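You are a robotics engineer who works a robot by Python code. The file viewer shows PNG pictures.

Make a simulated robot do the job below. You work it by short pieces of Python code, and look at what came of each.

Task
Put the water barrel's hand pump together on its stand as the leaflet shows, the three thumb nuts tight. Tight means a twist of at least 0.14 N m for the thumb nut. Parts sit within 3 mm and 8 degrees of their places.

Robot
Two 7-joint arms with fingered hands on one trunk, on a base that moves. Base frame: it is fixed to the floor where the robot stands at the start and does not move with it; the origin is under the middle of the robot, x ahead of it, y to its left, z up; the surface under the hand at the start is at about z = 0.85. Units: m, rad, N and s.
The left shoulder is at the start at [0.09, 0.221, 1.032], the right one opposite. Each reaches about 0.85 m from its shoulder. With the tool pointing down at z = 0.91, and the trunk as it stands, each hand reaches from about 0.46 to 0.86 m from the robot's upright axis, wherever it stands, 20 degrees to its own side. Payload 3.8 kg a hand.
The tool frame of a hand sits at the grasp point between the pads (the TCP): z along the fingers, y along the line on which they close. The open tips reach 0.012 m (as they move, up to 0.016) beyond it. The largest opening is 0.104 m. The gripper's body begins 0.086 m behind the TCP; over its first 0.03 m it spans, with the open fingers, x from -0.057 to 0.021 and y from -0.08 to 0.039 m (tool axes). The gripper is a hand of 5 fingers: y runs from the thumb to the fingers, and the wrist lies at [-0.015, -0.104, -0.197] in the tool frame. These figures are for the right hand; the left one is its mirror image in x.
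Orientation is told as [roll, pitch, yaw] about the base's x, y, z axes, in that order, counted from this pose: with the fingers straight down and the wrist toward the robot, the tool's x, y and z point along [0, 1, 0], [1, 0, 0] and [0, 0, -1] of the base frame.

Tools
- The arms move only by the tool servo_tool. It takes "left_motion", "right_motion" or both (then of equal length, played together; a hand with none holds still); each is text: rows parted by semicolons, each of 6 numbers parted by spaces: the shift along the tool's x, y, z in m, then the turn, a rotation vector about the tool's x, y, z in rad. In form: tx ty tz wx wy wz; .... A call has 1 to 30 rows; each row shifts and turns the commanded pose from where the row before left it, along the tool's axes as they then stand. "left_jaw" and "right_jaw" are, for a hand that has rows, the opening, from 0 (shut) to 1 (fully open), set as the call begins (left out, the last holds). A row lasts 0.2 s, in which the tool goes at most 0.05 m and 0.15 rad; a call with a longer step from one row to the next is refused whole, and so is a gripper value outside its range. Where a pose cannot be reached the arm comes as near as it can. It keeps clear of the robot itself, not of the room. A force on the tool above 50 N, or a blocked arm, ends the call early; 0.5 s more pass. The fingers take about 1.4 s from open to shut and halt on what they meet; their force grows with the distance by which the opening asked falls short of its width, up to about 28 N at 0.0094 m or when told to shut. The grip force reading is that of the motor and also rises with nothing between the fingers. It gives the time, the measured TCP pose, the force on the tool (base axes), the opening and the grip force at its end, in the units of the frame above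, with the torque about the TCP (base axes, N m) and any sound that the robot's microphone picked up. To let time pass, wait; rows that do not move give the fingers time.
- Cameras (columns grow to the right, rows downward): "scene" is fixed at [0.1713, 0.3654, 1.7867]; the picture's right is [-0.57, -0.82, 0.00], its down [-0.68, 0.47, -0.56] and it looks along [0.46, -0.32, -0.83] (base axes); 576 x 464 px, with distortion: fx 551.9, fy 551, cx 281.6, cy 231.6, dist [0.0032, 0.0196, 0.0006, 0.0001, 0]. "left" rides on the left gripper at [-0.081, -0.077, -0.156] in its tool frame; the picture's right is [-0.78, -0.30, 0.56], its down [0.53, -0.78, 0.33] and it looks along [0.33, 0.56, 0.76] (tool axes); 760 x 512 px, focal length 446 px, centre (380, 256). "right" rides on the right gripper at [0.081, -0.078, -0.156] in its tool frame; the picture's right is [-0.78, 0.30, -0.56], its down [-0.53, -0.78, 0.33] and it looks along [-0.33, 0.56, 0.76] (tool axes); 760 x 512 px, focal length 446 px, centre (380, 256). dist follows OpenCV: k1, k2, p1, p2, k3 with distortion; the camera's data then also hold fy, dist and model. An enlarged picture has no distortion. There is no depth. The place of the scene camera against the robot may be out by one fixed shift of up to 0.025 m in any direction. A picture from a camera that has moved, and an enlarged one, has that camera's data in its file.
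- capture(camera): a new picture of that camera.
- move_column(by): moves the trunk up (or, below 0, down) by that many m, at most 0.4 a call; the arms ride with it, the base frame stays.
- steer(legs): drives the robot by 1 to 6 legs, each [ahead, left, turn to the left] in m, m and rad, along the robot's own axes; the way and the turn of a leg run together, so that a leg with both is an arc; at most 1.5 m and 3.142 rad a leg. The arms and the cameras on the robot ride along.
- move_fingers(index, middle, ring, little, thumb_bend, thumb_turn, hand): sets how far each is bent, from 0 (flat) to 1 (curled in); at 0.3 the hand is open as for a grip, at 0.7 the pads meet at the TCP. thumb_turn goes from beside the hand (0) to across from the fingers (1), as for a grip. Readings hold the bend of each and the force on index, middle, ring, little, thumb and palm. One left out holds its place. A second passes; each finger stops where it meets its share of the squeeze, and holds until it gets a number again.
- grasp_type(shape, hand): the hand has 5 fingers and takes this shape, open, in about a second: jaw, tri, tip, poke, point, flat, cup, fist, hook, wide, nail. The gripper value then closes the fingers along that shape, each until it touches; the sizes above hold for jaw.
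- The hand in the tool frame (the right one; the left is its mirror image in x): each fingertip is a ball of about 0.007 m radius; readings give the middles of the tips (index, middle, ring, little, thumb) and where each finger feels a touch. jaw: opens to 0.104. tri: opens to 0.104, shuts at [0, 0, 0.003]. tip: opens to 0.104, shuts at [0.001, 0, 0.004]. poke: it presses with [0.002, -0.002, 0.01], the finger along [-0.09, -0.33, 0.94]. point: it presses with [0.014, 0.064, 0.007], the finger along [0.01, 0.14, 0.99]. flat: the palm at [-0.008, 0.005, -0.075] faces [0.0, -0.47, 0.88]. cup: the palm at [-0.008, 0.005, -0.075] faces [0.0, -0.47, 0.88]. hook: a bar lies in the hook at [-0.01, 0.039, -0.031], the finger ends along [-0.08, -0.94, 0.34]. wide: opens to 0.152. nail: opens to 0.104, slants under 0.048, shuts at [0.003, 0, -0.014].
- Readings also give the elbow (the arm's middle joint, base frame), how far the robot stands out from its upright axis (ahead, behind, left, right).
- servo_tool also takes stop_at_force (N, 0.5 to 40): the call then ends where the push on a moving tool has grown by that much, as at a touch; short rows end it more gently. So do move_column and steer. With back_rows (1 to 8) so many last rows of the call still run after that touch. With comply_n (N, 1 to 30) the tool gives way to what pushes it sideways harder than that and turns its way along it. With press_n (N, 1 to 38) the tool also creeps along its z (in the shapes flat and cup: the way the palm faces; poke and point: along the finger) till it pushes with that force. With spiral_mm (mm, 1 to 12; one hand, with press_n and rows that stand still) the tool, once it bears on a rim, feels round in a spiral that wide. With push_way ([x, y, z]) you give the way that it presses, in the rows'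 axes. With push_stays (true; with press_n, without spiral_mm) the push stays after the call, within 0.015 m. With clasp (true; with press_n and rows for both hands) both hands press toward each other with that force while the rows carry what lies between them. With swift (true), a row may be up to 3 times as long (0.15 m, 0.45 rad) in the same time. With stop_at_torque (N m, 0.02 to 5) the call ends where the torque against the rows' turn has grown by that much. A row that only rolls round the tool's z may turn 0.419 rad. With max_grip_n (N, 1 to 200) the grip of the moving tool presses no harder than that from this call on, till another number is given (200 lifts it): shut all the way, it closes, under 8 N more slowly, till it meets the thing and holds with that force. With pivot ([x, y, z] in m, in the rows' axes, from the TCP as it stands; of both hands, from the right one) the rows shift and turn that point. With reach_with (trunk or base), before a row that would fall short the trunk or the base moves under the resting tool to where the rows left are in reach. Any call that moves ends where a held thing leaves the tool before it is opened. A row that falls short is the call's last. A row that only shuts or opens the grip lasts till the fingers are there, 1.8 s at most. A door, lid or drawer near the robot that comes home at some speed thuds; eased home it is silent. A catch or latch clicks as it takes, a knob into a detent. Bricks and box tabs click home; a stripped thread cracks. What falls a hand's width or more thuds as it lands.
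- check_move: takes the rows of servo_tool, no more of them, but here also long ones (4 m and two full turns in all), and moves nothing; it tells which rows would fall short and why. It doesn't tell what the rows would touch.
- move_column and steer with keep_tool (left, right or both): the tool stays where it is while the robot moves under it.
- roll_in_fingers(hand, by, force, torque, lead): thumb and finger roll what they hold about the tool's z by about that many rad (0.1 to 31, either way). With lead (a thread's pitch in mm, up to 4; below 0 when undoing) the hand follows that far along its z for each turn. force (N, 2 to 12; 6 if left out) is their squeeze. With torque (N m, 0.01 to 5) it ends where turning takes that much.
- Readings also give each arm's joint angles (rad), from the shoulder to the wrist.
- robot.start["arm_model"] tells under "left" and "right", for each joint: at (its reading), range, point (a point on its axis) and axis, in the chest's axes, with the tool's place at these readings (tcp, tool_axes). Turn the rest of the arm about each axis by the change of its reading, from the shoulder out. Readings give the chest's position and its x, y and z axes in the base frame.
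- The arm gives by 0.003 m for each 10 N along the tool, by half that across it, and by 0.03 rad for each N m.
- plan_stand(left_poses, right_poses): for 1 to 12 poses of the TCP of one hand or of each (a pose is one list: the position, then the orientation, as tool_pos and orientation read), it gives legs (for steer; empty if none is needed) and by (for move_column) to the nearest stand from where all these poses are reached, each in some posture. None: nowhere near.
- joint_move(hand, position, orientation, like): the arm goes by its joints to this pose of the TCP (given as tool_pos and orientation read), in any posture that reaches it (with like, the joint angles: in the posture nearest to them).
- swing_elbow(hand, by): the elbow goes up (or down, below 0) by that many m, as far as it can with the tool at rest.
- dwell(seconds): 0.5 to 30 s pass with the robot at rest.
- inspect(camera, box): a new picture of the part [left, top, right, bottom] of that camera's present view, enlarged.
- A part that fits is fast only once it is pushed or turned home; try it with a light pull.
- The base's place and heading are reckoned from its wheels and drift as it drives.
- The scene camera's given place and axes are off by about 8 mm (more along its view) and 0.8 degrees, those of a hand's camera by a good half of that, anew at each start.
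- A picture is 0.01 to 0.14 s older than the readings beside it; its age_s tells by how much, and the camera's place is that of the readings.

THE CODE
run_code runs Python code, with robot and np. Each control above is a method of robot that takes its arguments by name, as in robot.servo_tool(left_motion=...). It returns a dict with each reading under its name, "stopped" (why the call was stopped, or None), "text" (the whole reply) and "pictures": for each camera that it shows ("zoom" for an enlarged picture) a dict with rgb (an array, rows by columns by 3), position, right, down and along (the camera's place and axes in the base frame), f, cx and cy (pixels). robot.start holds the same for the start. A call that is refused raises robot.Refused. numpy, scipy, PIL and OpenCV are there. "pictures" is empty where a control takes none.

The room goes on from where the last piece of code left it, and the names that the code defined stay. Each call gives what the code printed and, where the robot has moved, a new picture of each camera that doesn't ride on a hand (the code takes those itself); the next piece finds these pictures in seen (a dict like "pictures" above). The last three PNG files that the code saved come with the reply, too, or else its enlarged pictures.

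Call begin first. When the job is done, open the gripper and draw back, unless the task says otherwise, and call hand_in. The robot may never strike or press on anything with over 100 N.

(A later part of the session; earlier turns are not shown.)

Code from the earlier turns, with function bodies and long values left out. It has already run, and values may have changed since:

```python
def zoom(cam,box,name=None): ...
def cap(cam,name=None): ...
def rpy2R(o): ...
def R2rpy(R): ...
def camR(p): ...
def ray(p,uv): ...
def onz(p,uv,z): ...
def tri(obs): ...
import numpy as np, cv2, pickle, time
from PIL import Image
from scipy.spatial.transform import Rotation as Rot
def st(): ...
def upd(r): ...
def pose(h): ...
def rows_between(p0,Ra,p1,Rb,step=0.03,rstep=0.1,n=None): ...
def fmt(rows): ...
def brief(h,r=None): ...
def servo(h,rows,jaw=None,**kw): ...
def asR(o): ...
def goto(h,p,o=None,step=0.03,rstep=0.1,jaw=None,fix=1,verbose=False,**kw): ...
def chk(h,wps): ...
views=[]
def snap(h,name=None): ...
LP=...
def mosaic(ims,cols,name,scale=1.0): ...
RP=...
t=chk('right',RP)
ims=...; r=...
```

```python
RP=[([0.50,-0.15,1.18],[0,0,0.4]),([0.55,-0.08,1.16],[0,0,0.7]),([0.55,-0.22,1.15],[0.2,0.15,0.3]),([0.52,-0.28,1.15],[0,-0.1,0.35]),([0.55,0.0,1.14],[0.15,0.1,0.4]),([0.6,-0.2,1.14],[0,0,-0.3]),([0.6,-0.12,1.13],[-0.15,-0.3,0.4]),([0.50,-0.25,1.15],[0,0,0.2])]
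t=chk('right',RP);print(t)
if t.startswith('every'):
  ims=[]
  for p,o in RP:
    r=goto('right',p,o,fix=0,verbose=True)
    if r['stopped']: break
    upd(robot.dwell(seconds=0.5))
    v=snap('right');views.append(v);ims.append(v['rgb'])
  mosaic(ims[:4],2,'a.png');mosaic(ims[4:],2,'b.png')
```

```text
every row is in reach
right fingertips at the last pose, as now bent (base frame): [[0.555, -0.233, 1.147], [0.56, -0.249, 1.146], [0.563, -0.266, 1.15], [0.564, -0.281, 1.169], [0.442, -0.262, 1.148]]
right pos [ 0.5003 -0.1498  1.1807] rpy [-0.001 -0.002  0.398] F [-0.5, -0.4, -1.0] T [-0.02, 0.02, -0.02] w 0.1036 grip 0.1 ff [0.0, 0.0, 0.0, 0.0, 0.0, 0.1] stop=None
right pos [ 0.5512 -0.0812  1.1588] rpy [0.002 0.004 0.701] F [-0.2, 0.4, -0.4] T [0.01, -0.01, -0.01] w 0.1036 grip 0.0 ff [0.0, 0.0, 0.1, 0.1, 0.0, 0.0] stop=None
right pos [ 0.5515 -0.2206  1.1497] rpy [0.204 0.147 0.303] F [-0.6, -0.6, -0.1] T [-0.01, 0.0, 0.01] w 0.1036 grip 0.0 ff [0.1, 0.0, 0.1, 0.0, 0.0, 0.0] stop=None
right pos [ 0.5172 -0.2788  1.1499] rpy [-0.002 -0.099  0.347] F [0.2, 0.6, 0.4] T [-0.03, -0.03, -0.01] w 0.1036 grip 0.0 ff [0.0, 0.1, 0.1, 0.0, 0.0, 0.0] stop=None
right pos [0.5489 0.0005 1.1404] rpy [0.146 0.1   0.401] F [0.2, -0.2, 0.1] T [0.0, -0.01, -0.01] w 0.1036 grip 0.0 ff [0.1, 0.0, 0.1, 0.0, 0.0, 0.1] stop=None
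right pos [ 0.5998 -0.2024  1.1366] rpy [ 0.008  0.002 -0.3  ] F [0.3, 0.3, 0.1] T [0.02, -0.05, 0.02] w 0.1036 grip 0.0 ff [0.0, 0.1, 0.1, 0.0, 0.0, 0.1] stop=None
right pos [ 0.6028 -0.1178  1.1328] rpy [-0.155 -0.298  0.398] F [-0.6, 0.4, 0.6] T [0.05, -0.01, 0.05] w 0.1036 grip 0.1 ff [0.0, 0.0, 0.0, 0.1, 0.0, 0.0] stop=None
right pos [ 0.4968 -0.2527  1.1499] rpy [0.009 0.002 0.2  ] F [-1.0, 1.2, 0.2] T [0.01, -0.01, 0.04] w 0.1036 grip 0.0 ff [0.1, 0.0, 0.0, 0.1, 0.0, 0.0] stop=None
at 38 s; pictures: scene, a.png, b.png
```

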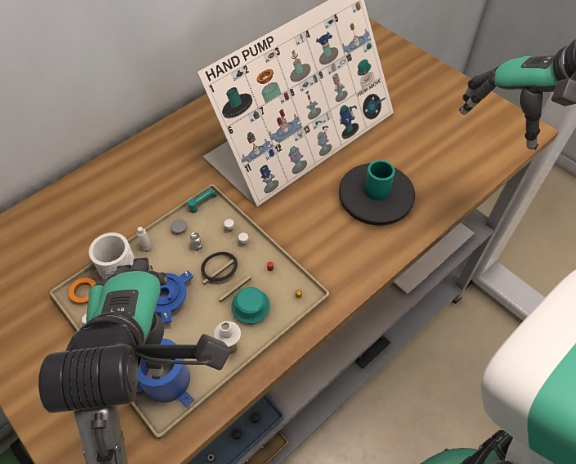

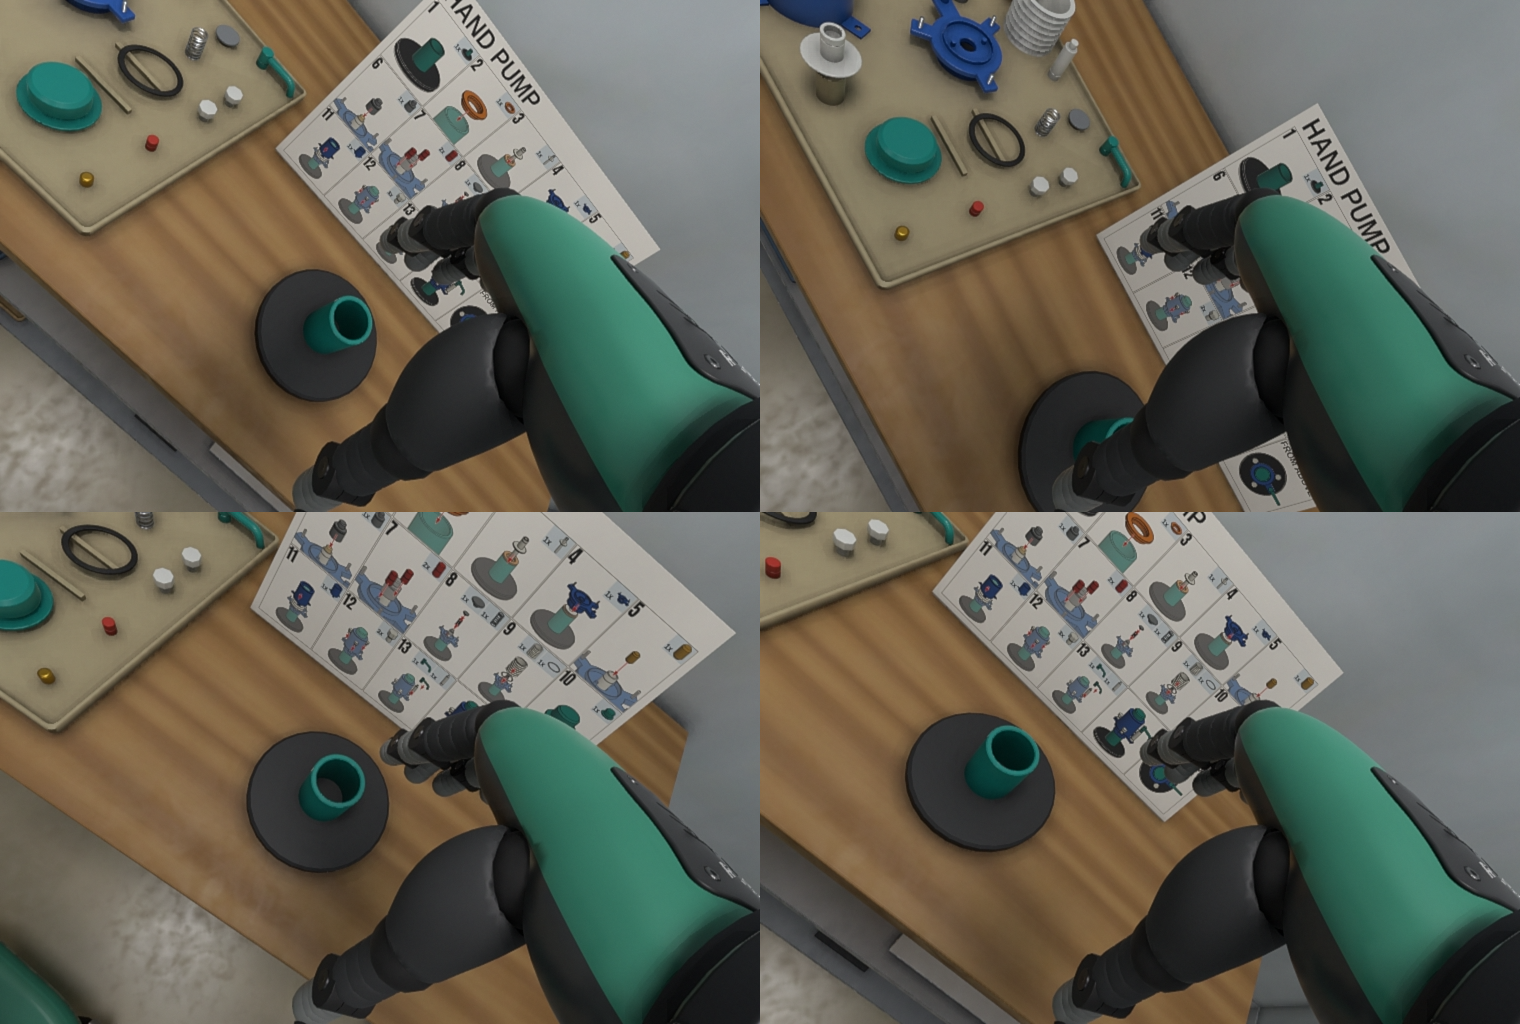

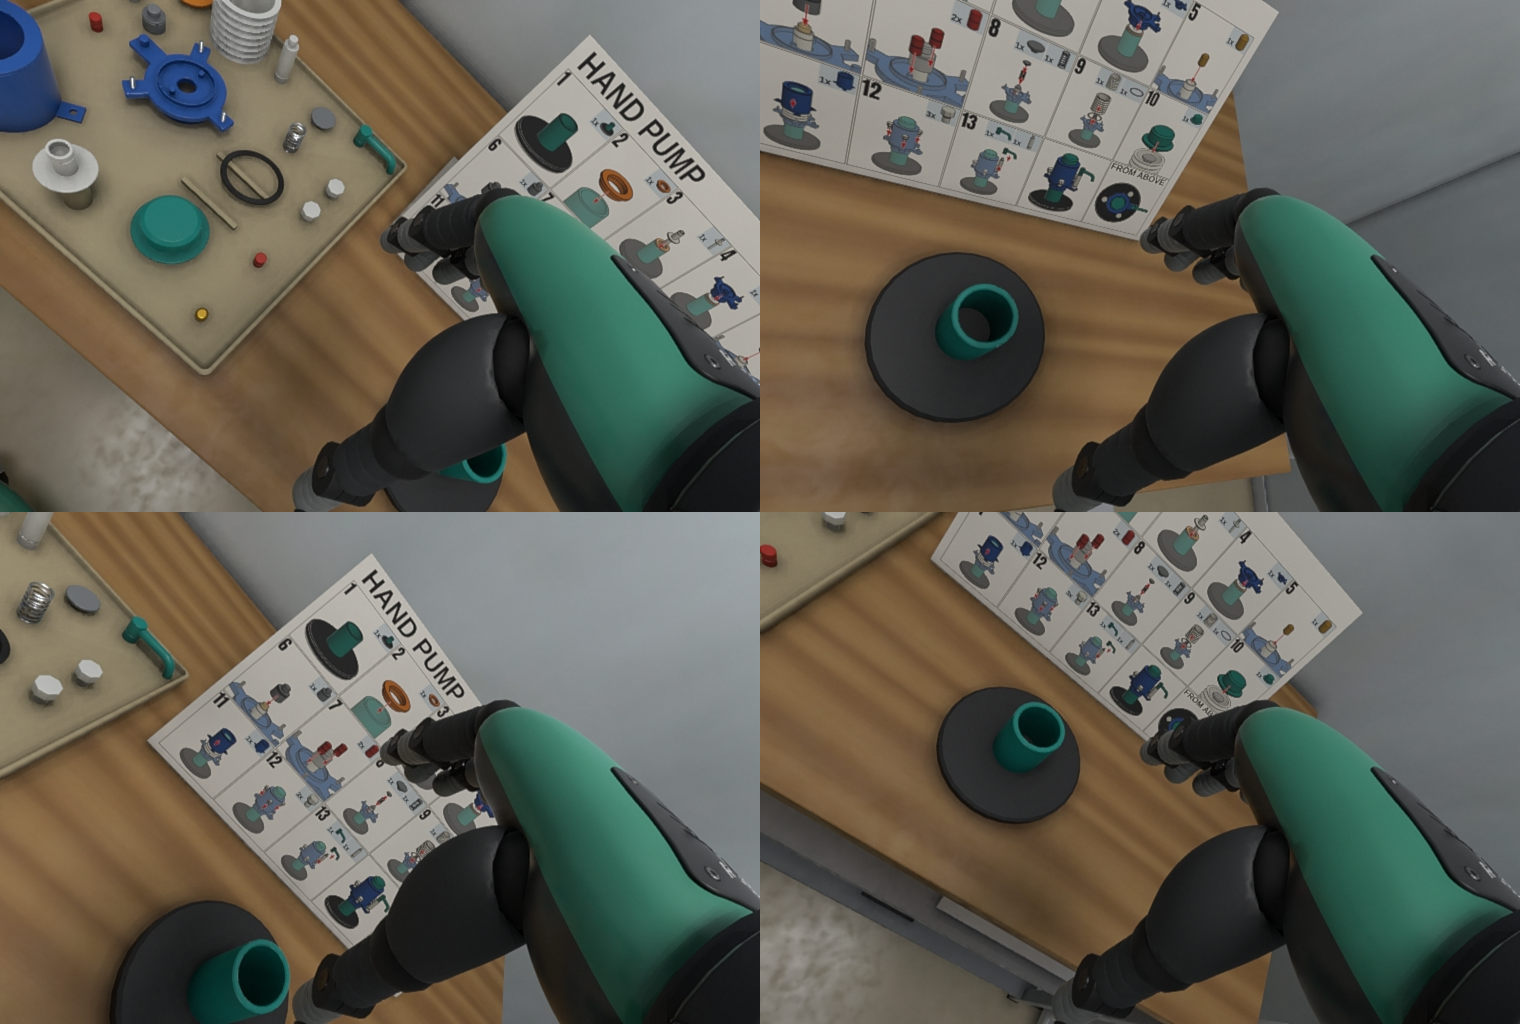

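```python
pickle.dump(views,open('views.pkl','wb'))
lib=r'''
from scipy.optimize import least_squares
CAL={'left':np.zeros(6),'right':np.zeros(6),'scene':np.zeros(6)}
def camname(p): return p['cam']
def base_R(p): return p.get('R_full',None) if p.get('R_full',None) is not None else orth(camR(p))
def orth(R):
    U,_,Vt=np.linalg.svd(R);return U@Vt
def campose(p,cal=None):
    c=(cal or CAL)[p['cam']]
    if 'Rn' not in p: p['Rn']=orth(camR(p))
    Rf=p.get('Rf',p['Rn'])   # nominal axes of the full (unzoomed) camera
    dR=Rf@Rot.from_rotvec(c[3:]).as_matrix()@Rf.T
    return np.array(p['position'])+Rf@c[:3], dR@p['Rn']
def proj(p,X,cal=None):
    o,R=campose(p,cal);Y=(np.atleast_2d(X)-o)@R
    x=Y[:,0]/Y[:,2];y=Y[:,1]/Y[:,2]
    if p.get('dist') is not None:
        k1,k2,p1,p2,k3=p['dist'];r2=x*x+y*y;g=1+k1*r2+k2*r2*r2+k3*r2**3
        x,y=x*g+2*p1*x*y+p2*(r2+2*x*x),y*g+p1*(r2+2*y*y)+2*p2*x*y
    return np.c_[p['f']*x+p['cx']+PO,p.get('fy',p['f'])*y+p['cy']+PO]
PO=-0.5
def ray(p,uv,cal=None):
    uv=np.array(uv,float)-PO
    if p.get('dist') is not None:
        K=np.array([[p['f'],0,p['cx']],[0,p.get('fy',p['f']),p['cy']],[0,0,1]])
        n=cv2.undistortPoints(uv.reshape(1,1,2),K,np.array(p['dist'])).ravel()
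    else:
        n=np.array([(uv[0]-p['cx'])/p['f'],(uv[1]-p['cy'])/p.get('fy',p['f'])])
    o,R=campose(p,cal)
    d=R@np.array([n[0],n[1],1.]); return o,d/np.linalg.norm(d)
'''
open('lib2.py','w').write(lib);exec(lib)
z=robot.inspect(camera='right',box=[200,100,390,228])['pictures']['zoom'];print({k:v for k,v in z.items() if k!='rgb'});print({k:v for k,v in views[-1].items() if k!='rgb'})
# hand masks
def handmask(h):
    A=np.array([v['rgb'] for v in views if v['cam']==h],float)
    m=np.ones((512,760),np.uint8)*255
    poly=np.array([[0,300],[130,200],[230,170],[330,195],[380,235],[360,275],[290,300],[270,325],[370,420],[450,470],[470,512],[0,512]])
    if h=='right': poly[:,0]=760-poly[:,0]
    cv2.fillPoly(m,[poly],0);return m
sift=cv2.SIFT_create(contrastThreshold=0.015)
F=[]
for v in views:
    g=cv2.cvtColor(v['rgb'],cv2.COLOR_RGB2GRAY)
    if v['cam']=='scene':
        m=np.zeros(g.shape,np.uint8);m[:350,:420]=255
    else: m=handmask(v['cam'])
    k,d=sift.detectAndCompute(g,m);F.append((np.array([x.pt for x in k])-0.25,d));print(v['cam'],len(k),end='; ')
```

```text
{'position': array([ 0.408 , -0.1891,  1.3073]), 'right': array([ 0.4478, -0.7026,  0.5531]), 'down': array([-0.6549, -0.6789, -0.3321]), 'along': array([ 0.6088, -0.2135, -0.7641]), 'f': 1784.5, 'cx': 720.0, 'cy': 624.0, 'age_s': 0.019}
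{'position': array([ 0.408 , -0.1891,  1.3073]), 'right': array([ 0.4478, -0.7026,  0.5531]), 'down': array([-0.6549, -0.6789, -0.3321]), 'along': array([ 0.6088, -0.2135, -0.7641]), 'f': 446.1, 'cx': 380.0, 'cy': 256.0, 'age_s': 0.019, 'cam': 'right', 'tp': array([ 0.4969, -0.2531,  1.1498]), 'tR': array([[-0.1987,  0.9801, -0.003 ],
       [ 0.9801,  0.1987,  0.0045],
       [ 0.005 , -0.002 , -1.    ]])}
left 755; right 1012; scene 781; left 667; left 817; left 1083; left 528; left 549; left 469; left 598; left 820; right 1038; right 762; right 1110; right 982; right 920; right 1060; right 1022; right 937;
at 38 s; pictures: 081_zoom.png
```

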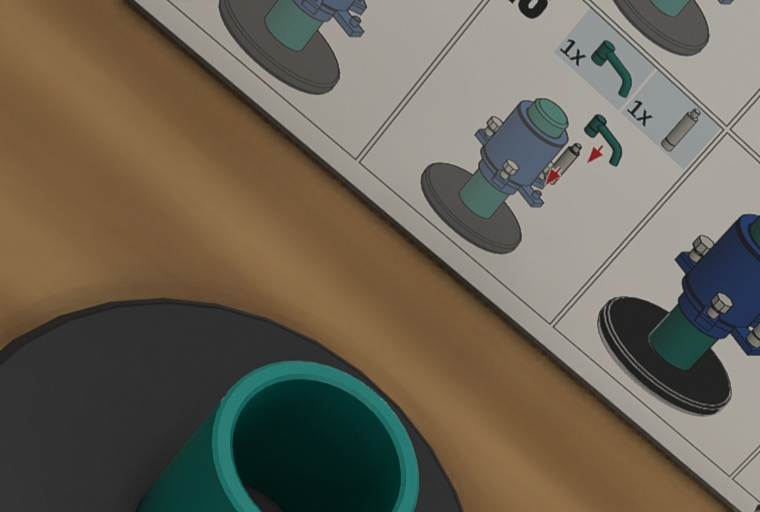

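```python
def normpts(p,uv):
    uv=np.array(uv,float).reshape(-1,2)-PO
    if p.get('dist') is not None:
        K=np.array([[p['f'],0,p['cx']],[0,p.get('fy',p['f']),p['cy']],[0,0,1]])
        n=cv2.undistortPoints(uv.reshape(-1,1,2),K,np.array(p['dist'])).reshape(-1,2)
    else: n=(uv-[p['cx'],p['cy']])/p['f']
    n=np.c_[n,np.ones(len(n))];return n/np.linalg.norm(n,axis=1)[:,None]
bf=cv2.BFMatcher()
pairs=[]
def epi(i,j,a,b,cal):
    oi,Ri=campose(views[i],cal);oj,Rj=campose(views[j],cal)
    da=a@Ri.T;db=b@Rj.T;t=oj-oi;t=t/np.linalg.norm(t)
    na=np.cross(t,da);nb=np.cross(t,db)
    return (na*db).sum(1)/np.sqrt((na**2).sum(1)+(nb**2).sum(1))*446
for i in range(len(views)):
    for j in range(i+1,len(views)):
        if np.linalg.norm(views[i]['position']-views[j]['position'])<0.03: continue
        m=bf.knnMatch(F[i][1],F[j][1],k=2)
        g=[(x.queryIdx,x.trainIdx) for x,y in m if x.distance<0.7*y.distance]
        if len(g)<5: continue
        g=np.array(g);a=normpts(views[i],F[i][0][g[:,0]]);b=normpts(views[j],F[j][0][g[:,1]])
        e=epi(i,j,a,b,CAL);k=np.abs(e)<25
        if k.sum()>=5: pairs.append((i,j,a[k],b[k],g[k]))
print(len(pairs),sum(len(p[2]) for p in pairs))
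def tocal(x): return {'left':x[:6],'right':x[6:12],'scene':x[12:18]}
def res(x):
    cal=tocal(x)
    return np.concatenate([epi(i,j,a,b,cal) for i,j,a,b,g in pairs]+[x/np.array(([0.005]*3+[0.01]*3)*2+[0.02]*3+[0.015]*3)*0.5])
x=np.zeros(18)
for sc in (5,1.5,0.5):
    o=least_squares(res,x,loss='cauchy',f_scale=sc,x_scale=0.005);x=o.x
    e=res(x);print(sc,np.median(np.abs(e)),(np.abs(e)<1).mean())
print(x.reshape(3,6))
CAL.update(tocal(x))
from collections import defaultdict
D=defaultdict(list)
for i,j,a,b,g in pairs: D[(views[i]['cam'],views[j]['cam'])]+=list(epi(i,j,a,b,CAL))
for k,v in D.items(): print(k,len(v),np.median(np.abs(v)))
```

```text
163 13083
5 0.37928260381010315 0.8073429509197771
1.5 0.36842611516037965 0.8138310052667735
0.5 0.3648534745281518 0.8148232959316083
[[-0.0031 -0.0029  0.0058  0.0049  0.007  -0.0048]
 [ 0.0052 -0.0065 -0.0043 -0.01   -0.005  -0.0136]
 [-0.0089  0.0071 -0.0062 -0.0056 -0.0134 -0.0024]]
('left', 'right') 2686 0.4685342136463859
('left', 'scene') 20 0.403446111940556
('left', 'left') 2672 0.4772981986306695
('right', 'scene') 111 0.2191131522212672
('right', 'left') 551 0.48834227396966595
('right', 'right') 5888 0.31541235077769186
('scene', 'left') 595 0.2471138606134133
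('scene', 'right') 560 0.23621904824410897
at 38 s; pictures: none, as the robot has not moved
```

```python
def zoom(cam,box,name=None):
    r=robot.inspect(camera=cam,box=[int(round(b)) for b in box])
    p=dict(r['pictures']['zoom']);p['cam']=cam
    if cam!='scene': p['tp'],p['tR']=pose(cam)
    if name: Image.fromarray(p['rgb']).save(name)
    return p
vs=views[2]
vr=[v for v in views if v['cam']=='right']
BL,e=tri([(vs,(257,205.5)),(views[1],(183,113)),(vr[1],(276,148)),(vr[3],(251,95)),(vr[4],(172,80)),(vr[7],(148,228))]);print(BL,e)
TL,e=tri([(vs,(197,71)),(vr[2],(558,103)),(vr[5],(590,35)),(vr[7],(372,42))]);print(TL,e)
TR,e=tri([(views[1],(574,108)),(vr[1],(660,249)),(vr[3],(736,121)),(vr[4],(583,160)),(vr[8],(602,101))]);print(TR,e)
BR=BL+TR-TL;print(BR,np.linalg.norm(TR-TL),np.linalg.norm(BL-TL))
W,H=2000,int(2000*np.linalg.norm(BL-TL)/np.linalg.norm(TR-TL))
uu,vv=np.meshgrid((np.arange(W)+.5)/W,(np.arange(H)+.5)/H)
XX=TL+uu.reshape(-1,1)*(TR-TL)+vv.reshape(-1,1)*(BL-TL)
out=np.zeros((H,W,3),np.uint8)
for x0 in (195,265,335):
    for y0 in (0,65,130):
        z=zoom('scene',[x0-8,max(y0-4,0),x0+88,max(y0-4,0)+77])
        uv=proj(z,XX).reshape(H,W,2).astype(np.float32)
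        im=cv2.remap(z['rgb'],uv[...,0],uv[...,1],cv2.INTER_CUBIC)
        k=(uv[...,0]>2)&(uv[...,0]<z['rgb'].shape[1]-3)&(uv[...,1]>2)&(uv[...,1]<z['rgb'].shape[0]-3)
        out[k]=im[k]
Image.fromarray(out).save('a.png')
```

```text
[0.7751 0.0381 0.8536] [0.12, 0.22, 1.29, 0.49, 0.95, 0.44]
[0.9279 0.0565 1.1118] [0.67, 1.13, 1.15, 0.41]
[ 0.9751 -0.3612  1.1119] [0.52, 1.53, 1.08, 0.97, 1.05]
[ 0.8224 -0.3796  0.8537] 0.4203172082896429 0.3005675357327428
at 38 s; pictures: a.png
```

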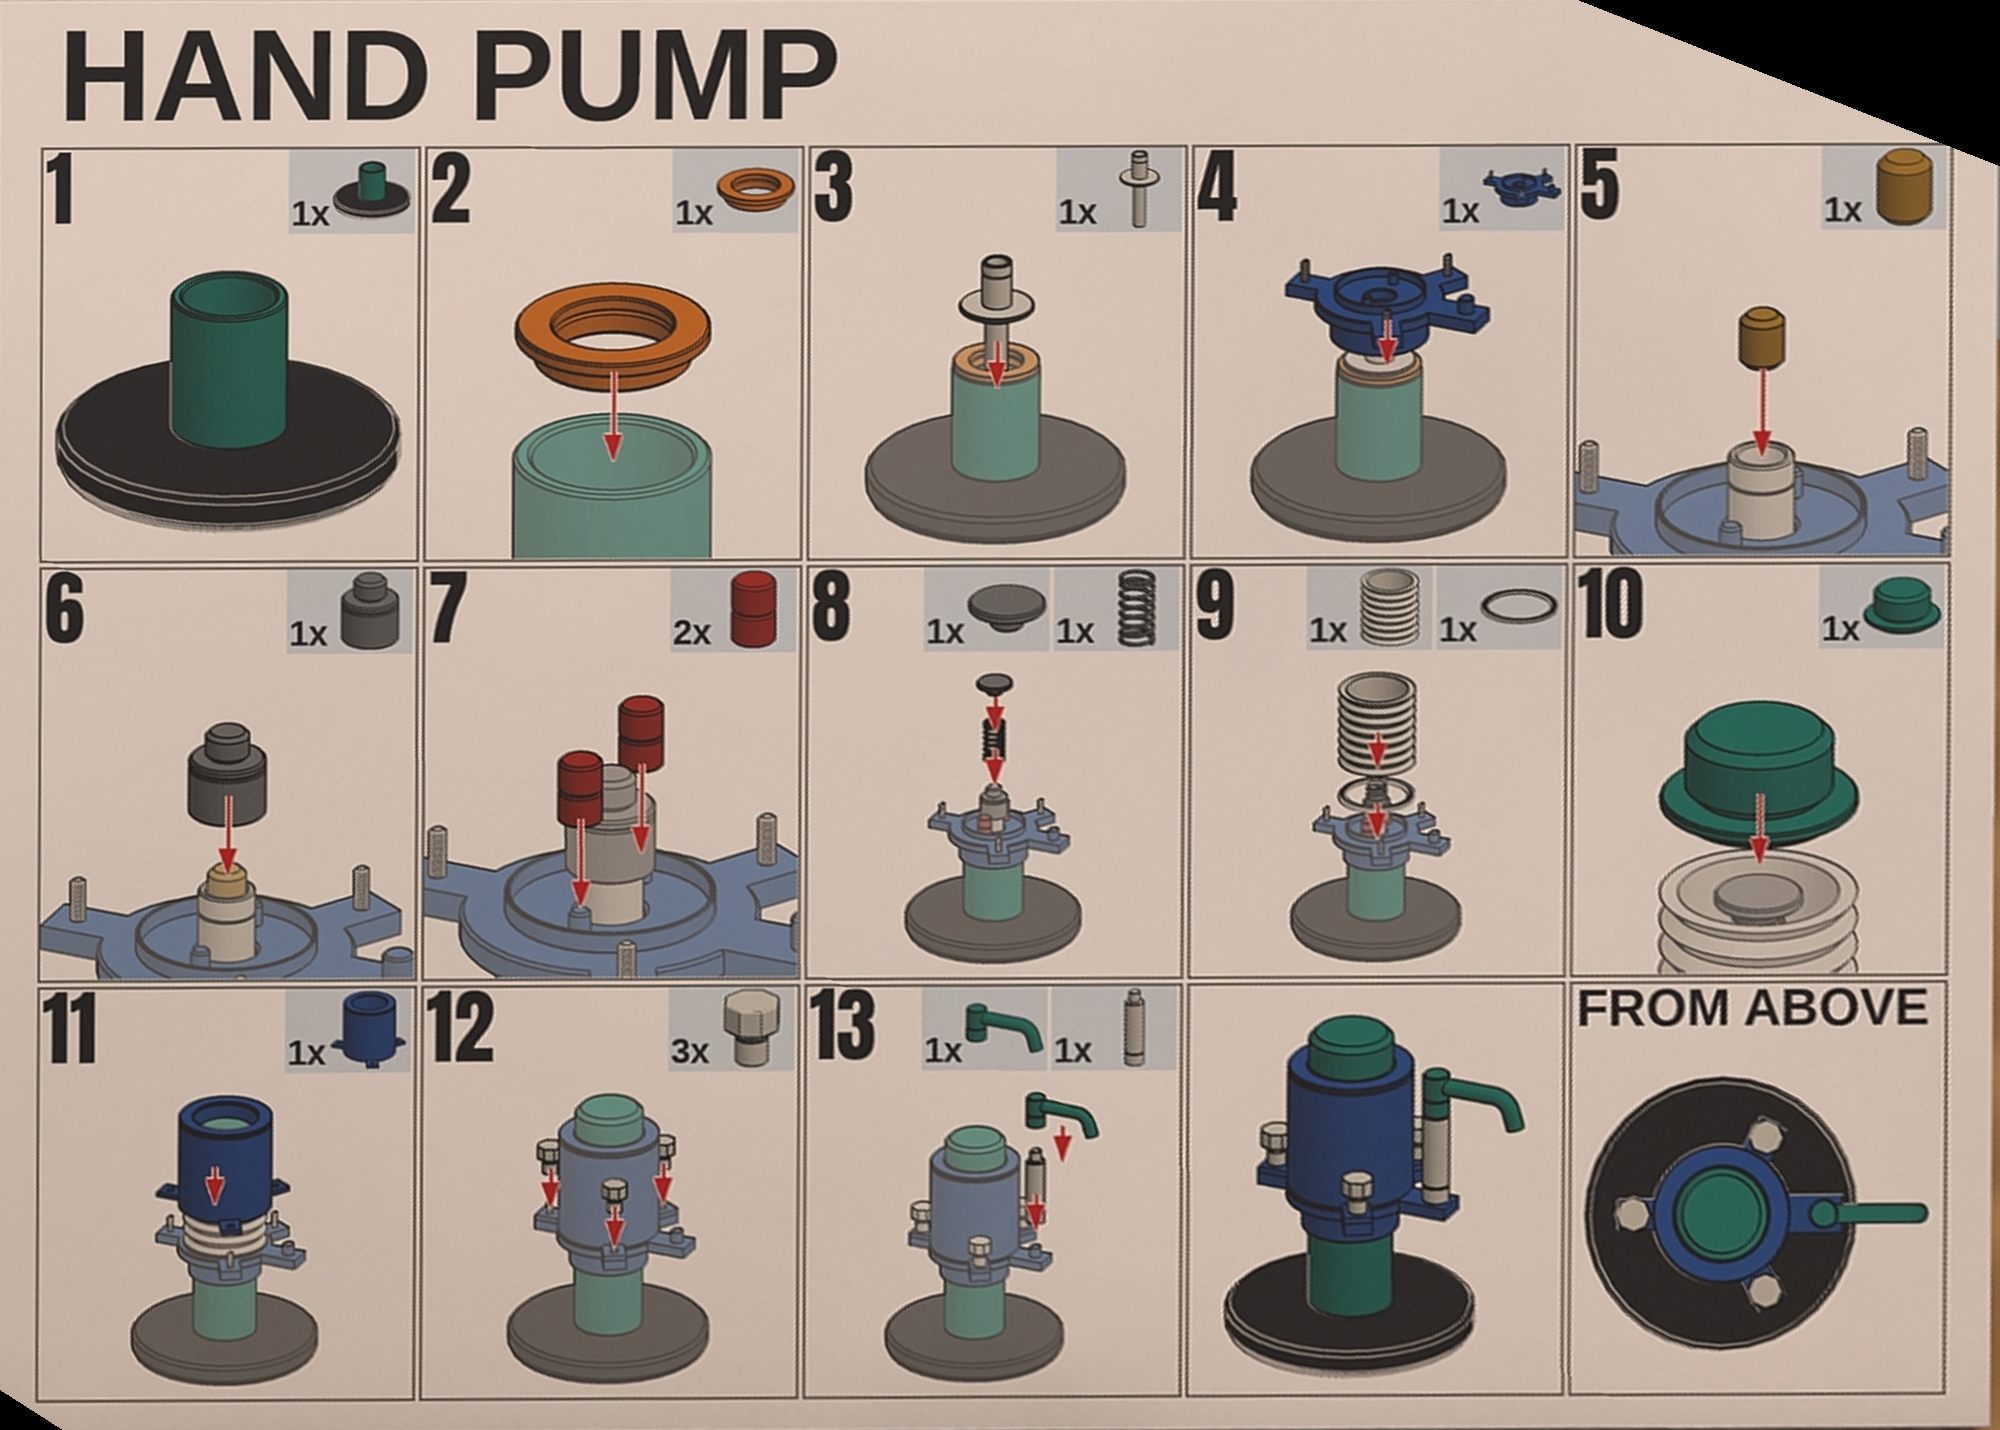

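```python
lib=r'''
SZ={'left':(760,512),'right':(760,512),'scene':(576,464)}
def hires(cam,box=None,k=4):
    W,H=SZ[cam]
    if box is None: box=[0,0,W,H]
    tw,th=W//k,H//k
    x0,y0,x1,y1=[int(round(b)) for b in box]
    nx=max(1,int(np.ceil((x1-x0)/tw)));ny=max(1,int(np.ceil((y1-y0)/th)))
    x0=int(np.clip((x0+x1)/2-nx*tw/2,0,W-nx*tw));y0=int(np.clip((y0+y1)/2-ny*th/2,0,H-ny*th))
    out=np.zeros((ny*H,nx*W,3),np.uint8);p0=None
    for j in range(ny):
        for i in range(nx):
            z=robot.inspect(camera=cam,box=[x0+i*tw,y0+j*th,x0+(i+1)*tw,y0+(j+1)*th])['pictures']['zoom']
            im=z['rgb']
            if p0 is None: p0=dict(z)
            M=np.array([[z['f']/p0['f'],0,0],[0,z['f']/p0['f'],0]],float)
            dx=p0['cx']-z['cx'];dy=p0['cy']-z['cy']
            ix,iy=int(round(dx)),int(round(dy))
            if abs(dx-ix)>0.05 or abs(dy-iy)>0.05:
                im=cv2.warpAffine(im,np.array([[1,0,dx-ix],[0,1,dy-iy]]),(im.shape[1],im.shape[0]),flags=cv2.INTER_CUBIC,borderMode=cv2.BORDER_REPLICATE)
            hh=min(im.shape[0],out.shape[0]-iy);ww=min(im.shape[1],out.shape[1]-ix)
            out[iy:iy+hh,ix:ix+ww]=im[:hh,:ww]
    p0['rgb']=out;p0['cam']=cam
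    if cam!='scene': p0['tp'],p0['tR']=pose(cam)
    return p0
def look(cam,X,k=4,name=None):
    """one zoomed tile centred on the world point X"""
    W,H=SZ[cam]
    p=dict(robot.capture(camera=cam)['pictures'][cam]);p['cam']=cam
    u,v=proj(p,X)[0];tw,th=W/k,H/k
    x0=int(np.clip(u-tw/2,0,W-tw));y0=int(np.clip(v-th/2,0,H-th))
    return zoom(cam,[x0,y0,x0+int(tw),y0+int(th)],name)
def circ(c,r,n=72,a0=0,a1=2*np.pi,ax=None):
    t=np.linspace(a0,a1,n,endpoint=False)
    P=np.c_[r*np.cos(t),r*np.sin(t),0*t]
    if ax is not None: P=Rot.from_rotvec([ax[0],ax[1],0]).apply(P)
    return P+np.array(c[:3])
def crop(p,X,half,size=400,curves=(),cols=None):
    """crop round world point X, half width in m; draws curves"""
    o,R=campose(p);d=(np.array(X)-o)@R[:,2];u,v=proj(p,X)[0];s=size/(2*half*p['f']/d)
    M=np.array([[s,0,size/2-s*u],[0,s,size/2-s*v]])
    im=p['rgb']
    if s<0.7: im=cv2.GaussianBlur(im,(0,0),0.4/s)
    im=cv2.warpAffine(im,M,(size,size),flags=cv2.INTER_CUBIC)
    cols=cols or [(255,0,0),(0,255,0),(255,255,0),(255,0,255),(0,255,255),(255,128,0)]
    for k,C in enumerate(curves):
        q=proj(p,C)*s+M[:,2]
        for a in q: cv2.circle(im,(int(round(a[0]*16)),int(round(a[1]*16))),12,cols[k%len(cols)],-1,cv2.LINE_AA,4)
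    return im
def hand_ok(p,uv):
    if p['cam']=='scene' or not p.get('maskhand',False): return np.ones(len(uv),bool)
    f=(uv-[p['cx'],p['cy']])*446.1/p['f']+[380,256]
    m=HM[p['cam']];x=np.clip(f[:,0].astype(int),0,759);y=np.clip(f[:,1].astype(int),0,511)
    return m[y,x]>0
def edges(p,c,r,w,n=90,arc=None,ax=None,minmag=3):
    P=circ(c,r,n,ax=ax);t=np.arange(n)*2*np.pi/n
    o,R=campose(p);d=np.linalg.norm(np.array(c[:3])-o)
    uv=proj(p,P);T=np.roll(uv,-1,0)-np.roll(uv,1,0);N=np.c_[T[:,1],-T[:,0]];N/=np.linalg.norm(N,axis=1)[:,None]
    ok=np.ones(n,bool)
    if arc is not None:
        az=np.arctan2(o[1]-c[1],o[0]-c[0]);cs=np.cos(t-az)
        ok&= cs>arc[1] if arc[0]=='near' else cs<-arc[1]
    wp=max(2.5,w*p['f']/d);s=np.arange(-wp-1,wp+1.01,0.25)
    Q=uv[:,None,:]+s[None,:,None]*N[:,None,:]
    H,W=p['rgb'].shape[:2]
    ok&=(Q[...,0].min(1)>1)&(Q[...,0].max(1)<W-2)&(Q[...,1].min(1)>1)&(Q[...,1].max(1)<H-2)&hand_ok(p,uv)
    if not ok.any(): return None
    if 'sm' not in p: p['sm']=cv2.GaussianBlur(p['rgb'].astype(np.float32),(0,0),1.0)
    I=cv2.remap(p['sm'],Q[...,0].astype(np.float32),Q[...,1].astype(np.float32),cv2.INTER_CUBIC)
    G=np.linalg.norm(I[:,8:]-I[:,:-8],axis=2)/2;sg=s[4:-4]
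    k=G.argmax(1);mag=G.max(1);ok&=(mag>minmag)&(k>0)&(k<G.shape[1]-1)
    if not ok.any(): return None
    return np.where(ok)[0],uv[ok]+sg[k[ok],None]*N[ok],N[ok],d/p['f']
def fitc(vs,c,r,ws=(0.003,0.0015,0.0008),fixz=False,fixr=False,arc=None,tilt=False,n=90,show=True,minmag=3):
    x=np.r_[c[:3],r,0,0].astype(float);free=np.array([1,1,not fixz,not fixr,tilt,tilt],bool)
    for w in ws:
      for it in range(2):
        E=[(p,edges(p,x[:3],x[3],w,n,arc,x[4:],minmag)) for p in vs];E=[(p,e) for p,e in E if e is not None]
        def rs(y,split=False):
            z=x.copy();z[free]=y;P=circ(z[:3],z[3],n,ax=z[4:])
            L=[((proj(p,P[e[0]])-e[1])*e[2]).sum(1)*e[3]*1000 for p,e in E]
            return L if split else np.concatenate(L)
        o=least_squares(rs,x[free],loss='cauchy',f_scale=max(0.12,w*1000/6),x_scale=0.001);x[free]=o.x
    L=rs(x[free],True)
    if show: print('c',x[:3],'d %.4f'%(2*x[3]),('tilt %s'%x[4:] if tilt else ''),'res',' '.join('%.2f(%d)'%(np.median(np.abs(l)),len(l)) for l in L))
    return x
'''
open('lib3.py','w').write(lib);exec(lib)
HM={'left':handmask('left'),'right':handmask('right')}
t0=time.time()
HS=hires('scene',[0,150,432,440],k=4);print(time.time()-t0,HS['rgb'].shape,HS['f'],HS.get('fy'),HS.get('dist'))
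Image.fromarray(HS['rgb']).save('a.png')
```

```text
Traceback (most recent call last):
  File "code16", line 92, in <module>
    HS=hires('scene',[0,150,432,440],k=4);print(time.time()-t0,HS['rgb'].shape,HS['f'],HS.get('fy'),HS.get('dist'))
ValueError: could not broadcast input array from shape (461,576,3) into shape (461,0,3)
at 38 s; pictures: 095_zoom.png, 096_zoom.png, 097_zoom.png
```

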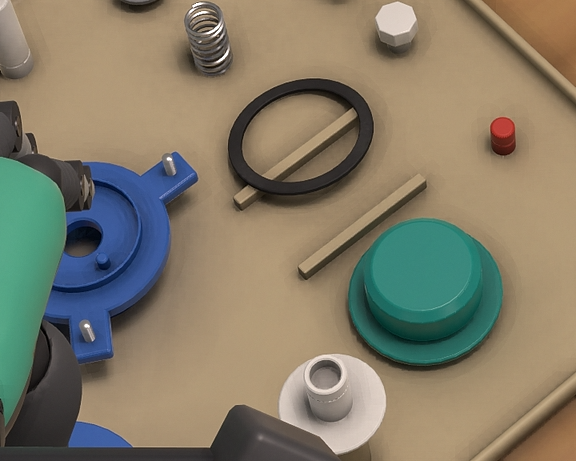

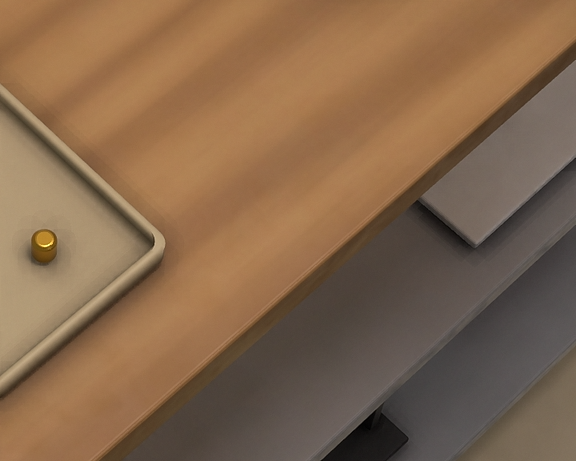

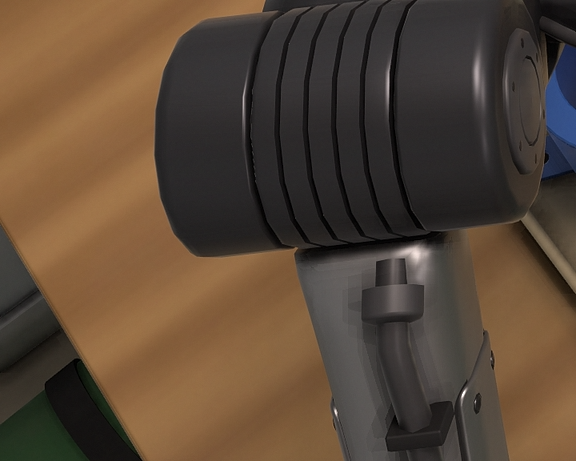

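```python
lib=r'''
def hires(cam,box=None,k=4):
    W,H=SZ[cam]
    if box is None: box=[0,0,W,H]
    tw,th=W//k,H//k;ov=8 if cam=='scene' else 0
    x0,y0,x1,y1=[int(round(b)) for b in box]
    x0,y0,x1,y1=max(x0,0),max(y0,0),min(x1,W),min(y1,H)
    nx=max(1,int(np.ceil((x1-x0-ov)/(tw-ov))));ny=max(1,int(np.ceil((y1-y0-ov)/(th-ov))))
    bw=nx*(tw-ov)+ov;bh=ny*(th-ov)+ov
    x0=int(np.clip((x0+x1)/2-bw/2,0,max(0,W-bw)));y0=int(np.clip((y0+y1)/2-bh/2,0,max(0,H-bh)))
    out=np.zeros((bh*k,bw*k,3),np.uint8);p0=None
    for j in range(ny):
        for i in range(nx):
            bx=min(x0+i*(tw-ov),W-tw);by=min(y0+j*(th-ov),H-th)
            z=robot.inspect(camera=cam,box=[bx,by,bx+tw,by+th])['pictures']['zoom']
            im=z['rgb']
            if p0 is None: p0=dict(z)
            s=p0['f']/z['f']
            M=np.array([[s,0,p0['cx']-0.5-s*(z['cx']-0.5)],[0,s,p0['cy']-0.5-s*(z['cy']-0.5)]])
            w=cv2.warpAffine(im,M,(out.shape[1],out.shape[0]),flags=cv2.INTER_CUBIC,borderMode=cv2.BORDER_REPLICATE)
            m=cv2.warpAffine(np.ones(im.shape[:2],np.uint8),M,(out.shape[1],out.shape[0]),flags=cv2.INTER_NEAREST)>0
            out[m]=w[m]
    p0['rgb']=out;p0['cam']=cam
    if cam!='scene': p0['tp'],p0['tR']=pose(cam)
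    return p0
'''
open('lib3.py','a').write(lib);exec(lib)
HV=[]
t0=time.time()
v=hires('left',[290,110,760,512],k=4);v['maskhand']=True;HV.append(v);print(time.time()-t0,v['rgb'].shape)
goto('left',[0.40,0.36,1.12],[0,0,-0.2],fix=0,verbose=True);upd(robot.dwell(seconds=0.5))
v=hires('left',[290,0,760,380],k=4);v['maskhand']=True;HV.append(v)
HS=hires('scene',[40,150,432,440],k=4);print(time.time()-t0,HS['rgb'].shape,HS['f'],HS.get('fy'),HS.get('dist'))
Image.fromarray(HS['rgb']).save('a.png');Image.fromarray(HV[0]['rgb']).save('b.png');Image.fromarray(HV[1]['rgb']).save('c.png')
```

```text
21.89137578010559 (2048, 2280, 3)
left pos [0.3989 0.3609 1.1175] rpy [-0.002 -0.005 -0.195] F [-0.4, 0.4, 0.6] T [-0.04, 0.02, 0.02] w 0.1039 grip 0.0 ff [0.0, 0.0, 0.0, 0.0, 0.0, 0.0] stop=None
47.01080822944641 (1328, 1664, 3) 2189.6 None None
at 39 s; pictures: scene, a.png
```

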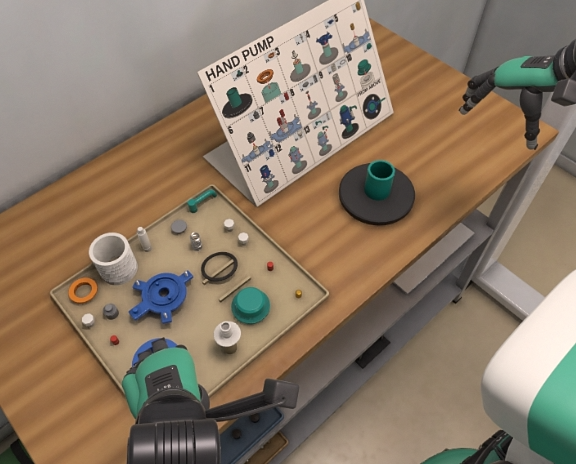

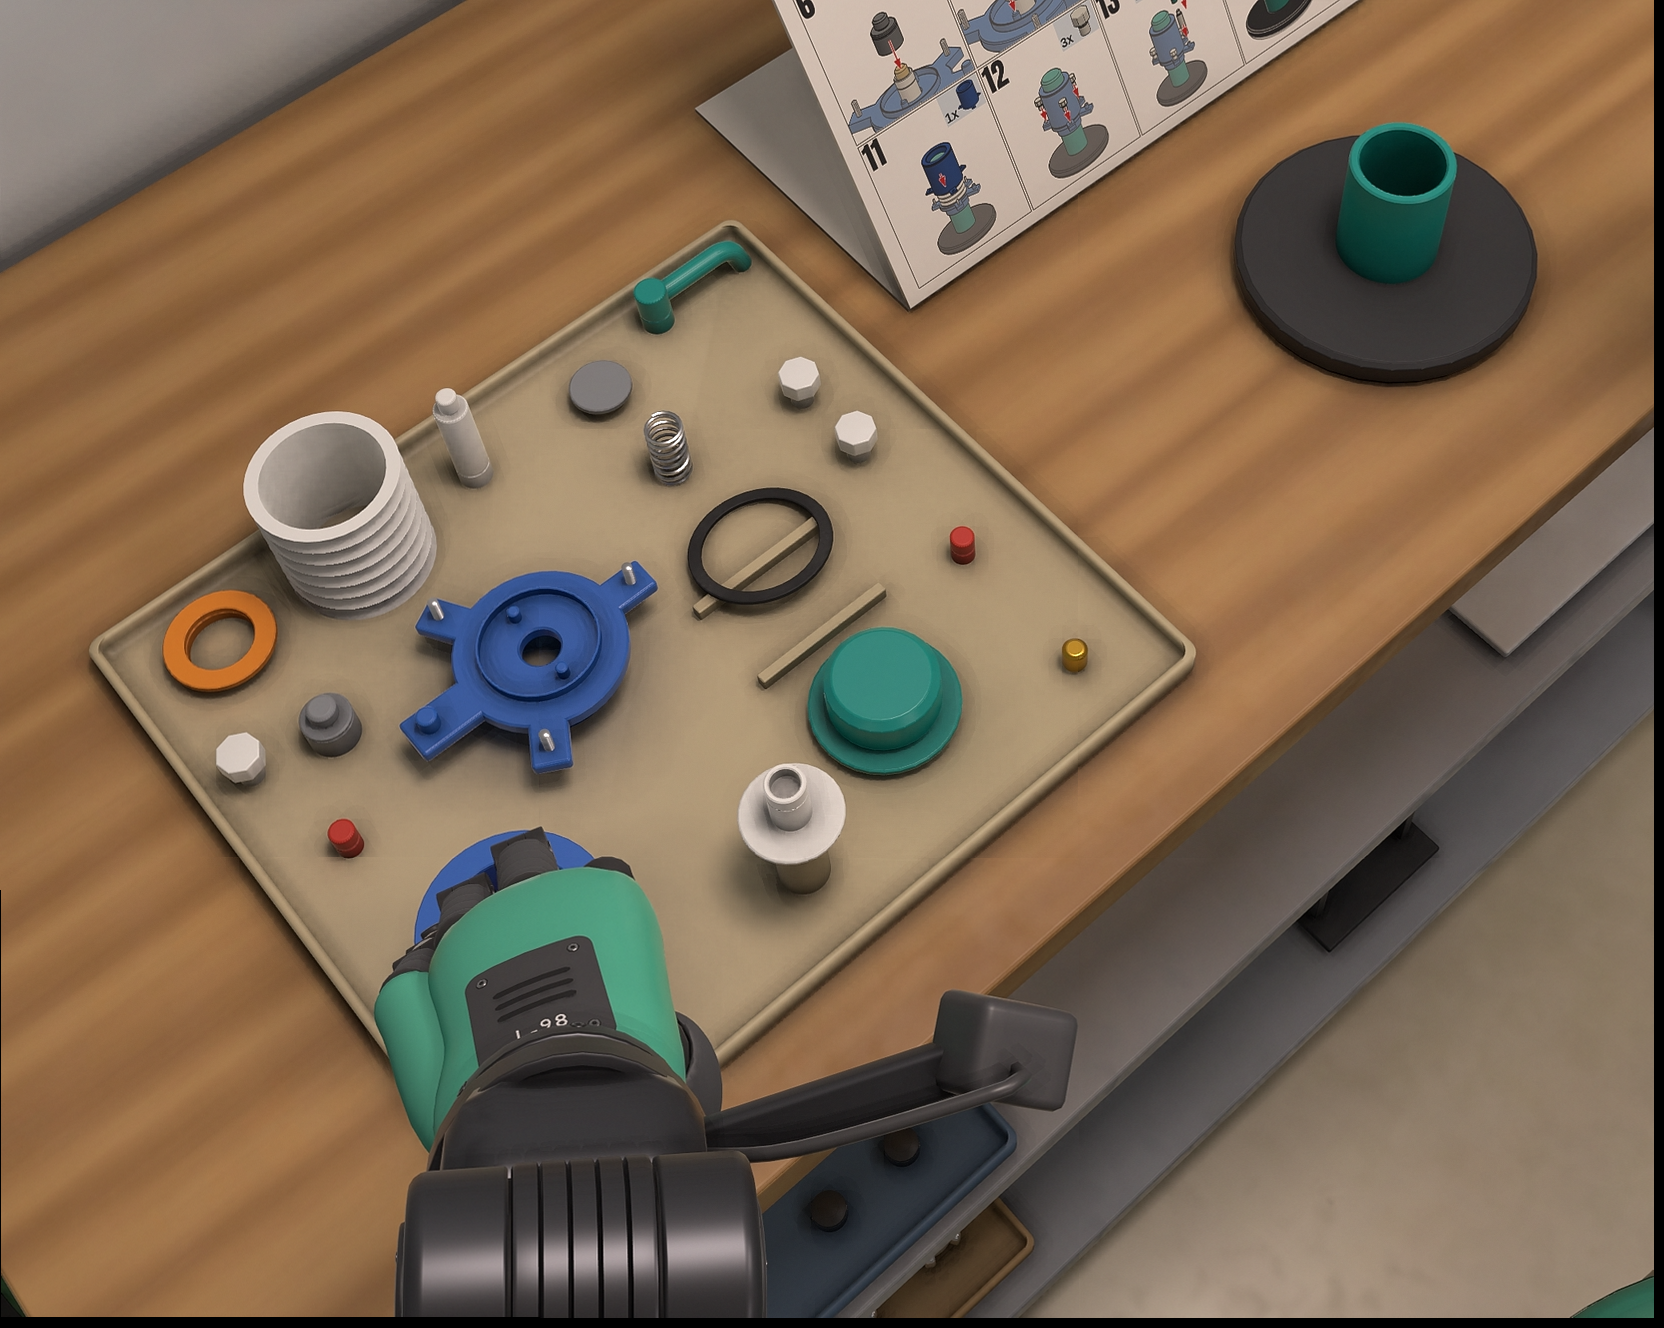

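```python
def hv(h,box):
    upd(robot.dwell(seconds=0.5));v=hires(h,box,k=4);v['maskhand']=True;HV.append(v);return v
hv('right',[170,150,360,330])
goto('left',[0.62,0.38,1.10],[-0.1,0.05,-0.5],fix=0,verbose=True);hv('left',[290,20,760,512])
goto('left',[0.66,0.24,1.10],[-0.15,0.1,0.3],fix=0,verbose=True);hv('left',[290,20,670,512])
goto('left',[0.45,0.40,1.15],[0,0,-0.2],fix=0,verbose=True)
goto('right',[0.55,-0.22,1.15],[0.2,0.15,0.3],fix=0,verbose=True);hv('right',[220,180,410,400])
goto('right',[0.57,0.03,1.12],[0.1,0.0,0.6],fix=0,verbose=True);hv('right',[0,0,420,380])
goto('right',[0.60,-0.14,1.14],[0,0,-0.4],fix=0,verbose=True);hv('right',[50,200,400,460])
mosaic([v['rgb'] for v in HV],4,'a.png',0.22)
pickle.dump((HV,HS),open('hv.pkl','wb'))
```

```text
left pos [0.6201 0.3803 1.1031] rpy [-0.1    0.057 -0.498] F [-0.4, 0.4, -0.2] T [0.05, 0.0, -0.02] w 0.1039 grip 0.1 ff [0.0, 0.0, 0.1, 0.0, 0.0, 0.0] stop=None
left pos [0.6593 0.2414 1.1003] rpy [-0.152  0.1    0.298] F [-0.2, -1.0, 0.1] T [0.02, 0.02, -0.01] w 0.1039 grip 0.1 ff [0.1, 0.0, 0.0, 0.1, 0.1, 0.0] stop=None
left pos [0.4497 0.3995 1.1502] rpy [-0.005 -0.002 -0.2  ] F [-1.0, -0.1, -0.3] T [-0.04, 0.03, 0.02] w 0.1039 grip 0.1 ff [0.0, 0.1, 0.0, 0.0, 0.0, 0.0] stop=None
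right pos [ 0.5525 -0.2193  1.1509] rpy [0.201 0.15  0.301] F [0.1, 0.1, -0.1] T [0.0, -0.03, 0.01] w 0.1036 grip 0.1 ff [0.0, 0.0, 0.1, 0.0, 0.0, 0.0] stop=None
right pos [0.5673 0.0319 1.1197] rpy [0.098 0.    0.6  ] F [0.4, 0.5, 0.3] T [0.0, 0.03, 0.02] w 0.1036 grip 0.1 ff [0.0, 0.0, 0.0, 0.0, 0.0, 0.0] stop=None
right pos [ 0.6019 -0.1407  1.1408] rpy [ 0.003  0.    -0.399] F [-0.3, 0.3, -0.3] T [0.01, 0.01, 0.02] w 0.1036 grip 0.1 ff [0.1, 0.1, 0.0, 0.0, 0.1, 0.1] stop=None
at 56 s; pictures: scene
```

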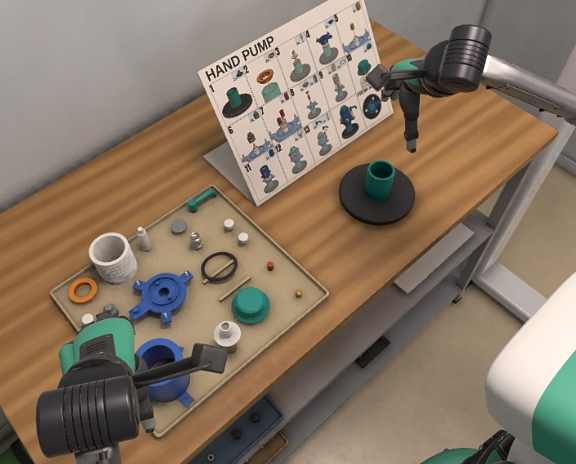

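```python
mosaic([v['rgb'] for v in HV],4,'a.png',0.2)
# initial: scene hi-res pixel of each top centre; height by search for colour agreement is replaced by triangulation with the first left view
v0=views[0];v7=views[9];v8=views[10]
init={
'orange':((220,638),[(v0,(313,178)),(v7,(345,362))]),
'bellows':((323,476),[(v0,(323,113)),(v8,(355,276))]),
'riser':((446,397),[(v0,(363,74)),(v8,(384,230))]),
'disc':((600,386),[(v0,(431,65)),(v7,(404,183))]),
'spring':((664,426),[(v0,(446,70)),(v7,(436,173))]),
'nutA':((799,373),[(v0,(506,36)),(v7,(469,119))]),
'nutB':((855,427),[(v0,(529,52)),(v7,(509,115))]),
'nutC':((239,751),[(v7,(377,403)),(v8,(369,382))]),
'redA':((962,537),[(v0,(580,89)),(v7,(591,114))]),
'redB':((341,830),[(v7,(436,409)),(v8,(413,397))]),
'brass':((1075,648),[(v0,(641,135)),(v7,(692,108))]),
'gcap':((323,706),[(v0,(331,197)),(v7,(395,361))]),
'push':((881,674),[(v0,(530,164)),(v7,(616,183))]),
'stem':((784,781),[(v0,(459,216)),(v7,(638,254))]),
'base':((541,648),[(v0,(398,167)),(v7,(456,283))]),
'spout':((650,291),[(v0,(449,19)),(v7,(398,142))]),
'oring':((760,545),[(v0,(489,114)),(v7,(509,186))]),
}
P0={}
for n,(s,obs) in init.items():
    X,e=tri([(HS,s)]+obs);P0[n]=X;print(n,X,e)
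P0['stand'],e=tri([(HS,(1402,163)),(views[1],(320,262))]);print(P0['stand'],e)
P0['housing'],e=tri([(v0,(354,285)),(v7,(555,421)),(v8,(488,418))]);print(P0['housing'],e)
```

```text
orange [0.7915 0.4204 0.8601] [0.92, 0.3, 0.79]
bellows [0.8043 0.344  0.9207] [0.46, 1.08, 1.49]
riser [0.8139 0.2752 0.9185] [0.7, 1.63, 1.65]
disc [0.8151 0.2017 0.864 ] [0.64, 0.76, 0.28]
spring [0.7602 0.1914 0.8871] [0.35, 0.54, 0.83]
nutA [0.7576 0.1166 0.8741] [0.76, 0.64, 0.34]
nutB [0.7097 0.1117 0.8789] [1.37, 0.47, 1.11]
nutC [0.7205 0.4356 0.8773] [1.11, 0.88, 0.27]
redA [0.6311 0.1008 0.8727] [0.34, 1.21, 1.54]
redB [0.6632 0.4133 0.8701] [0.57, 0.55, 0.34]
brass [0.5521 0.0901 0.8705] [0.46, 0.46, 0.62]
gcap [0.7196 0.3931 0.878 ] [1.24, 0.6, 1.64]
push [0.5816 0.1769 0.8896] [1.75, 1.86, 0.57]
stem [0.5371 0.2495 0.946 ] [1.34, 0.67, 0.68]
base [0.6909 0.2972 0.8769] [0.15, 0.57, 0.45]
spout [0.8442 0.1538 0.8762] [1.11, 1.78, 2.85]
oring [0.6894 0.1805 0.8587] [1.33, 0.72, 1.79]
[ 0.6548 -0.1835  0.9373] [0.14, 0.14]
[0.5495 0.371  0.9318] [2.66, 1.33, 2.31]
at 56 s; pictures: a.png
```

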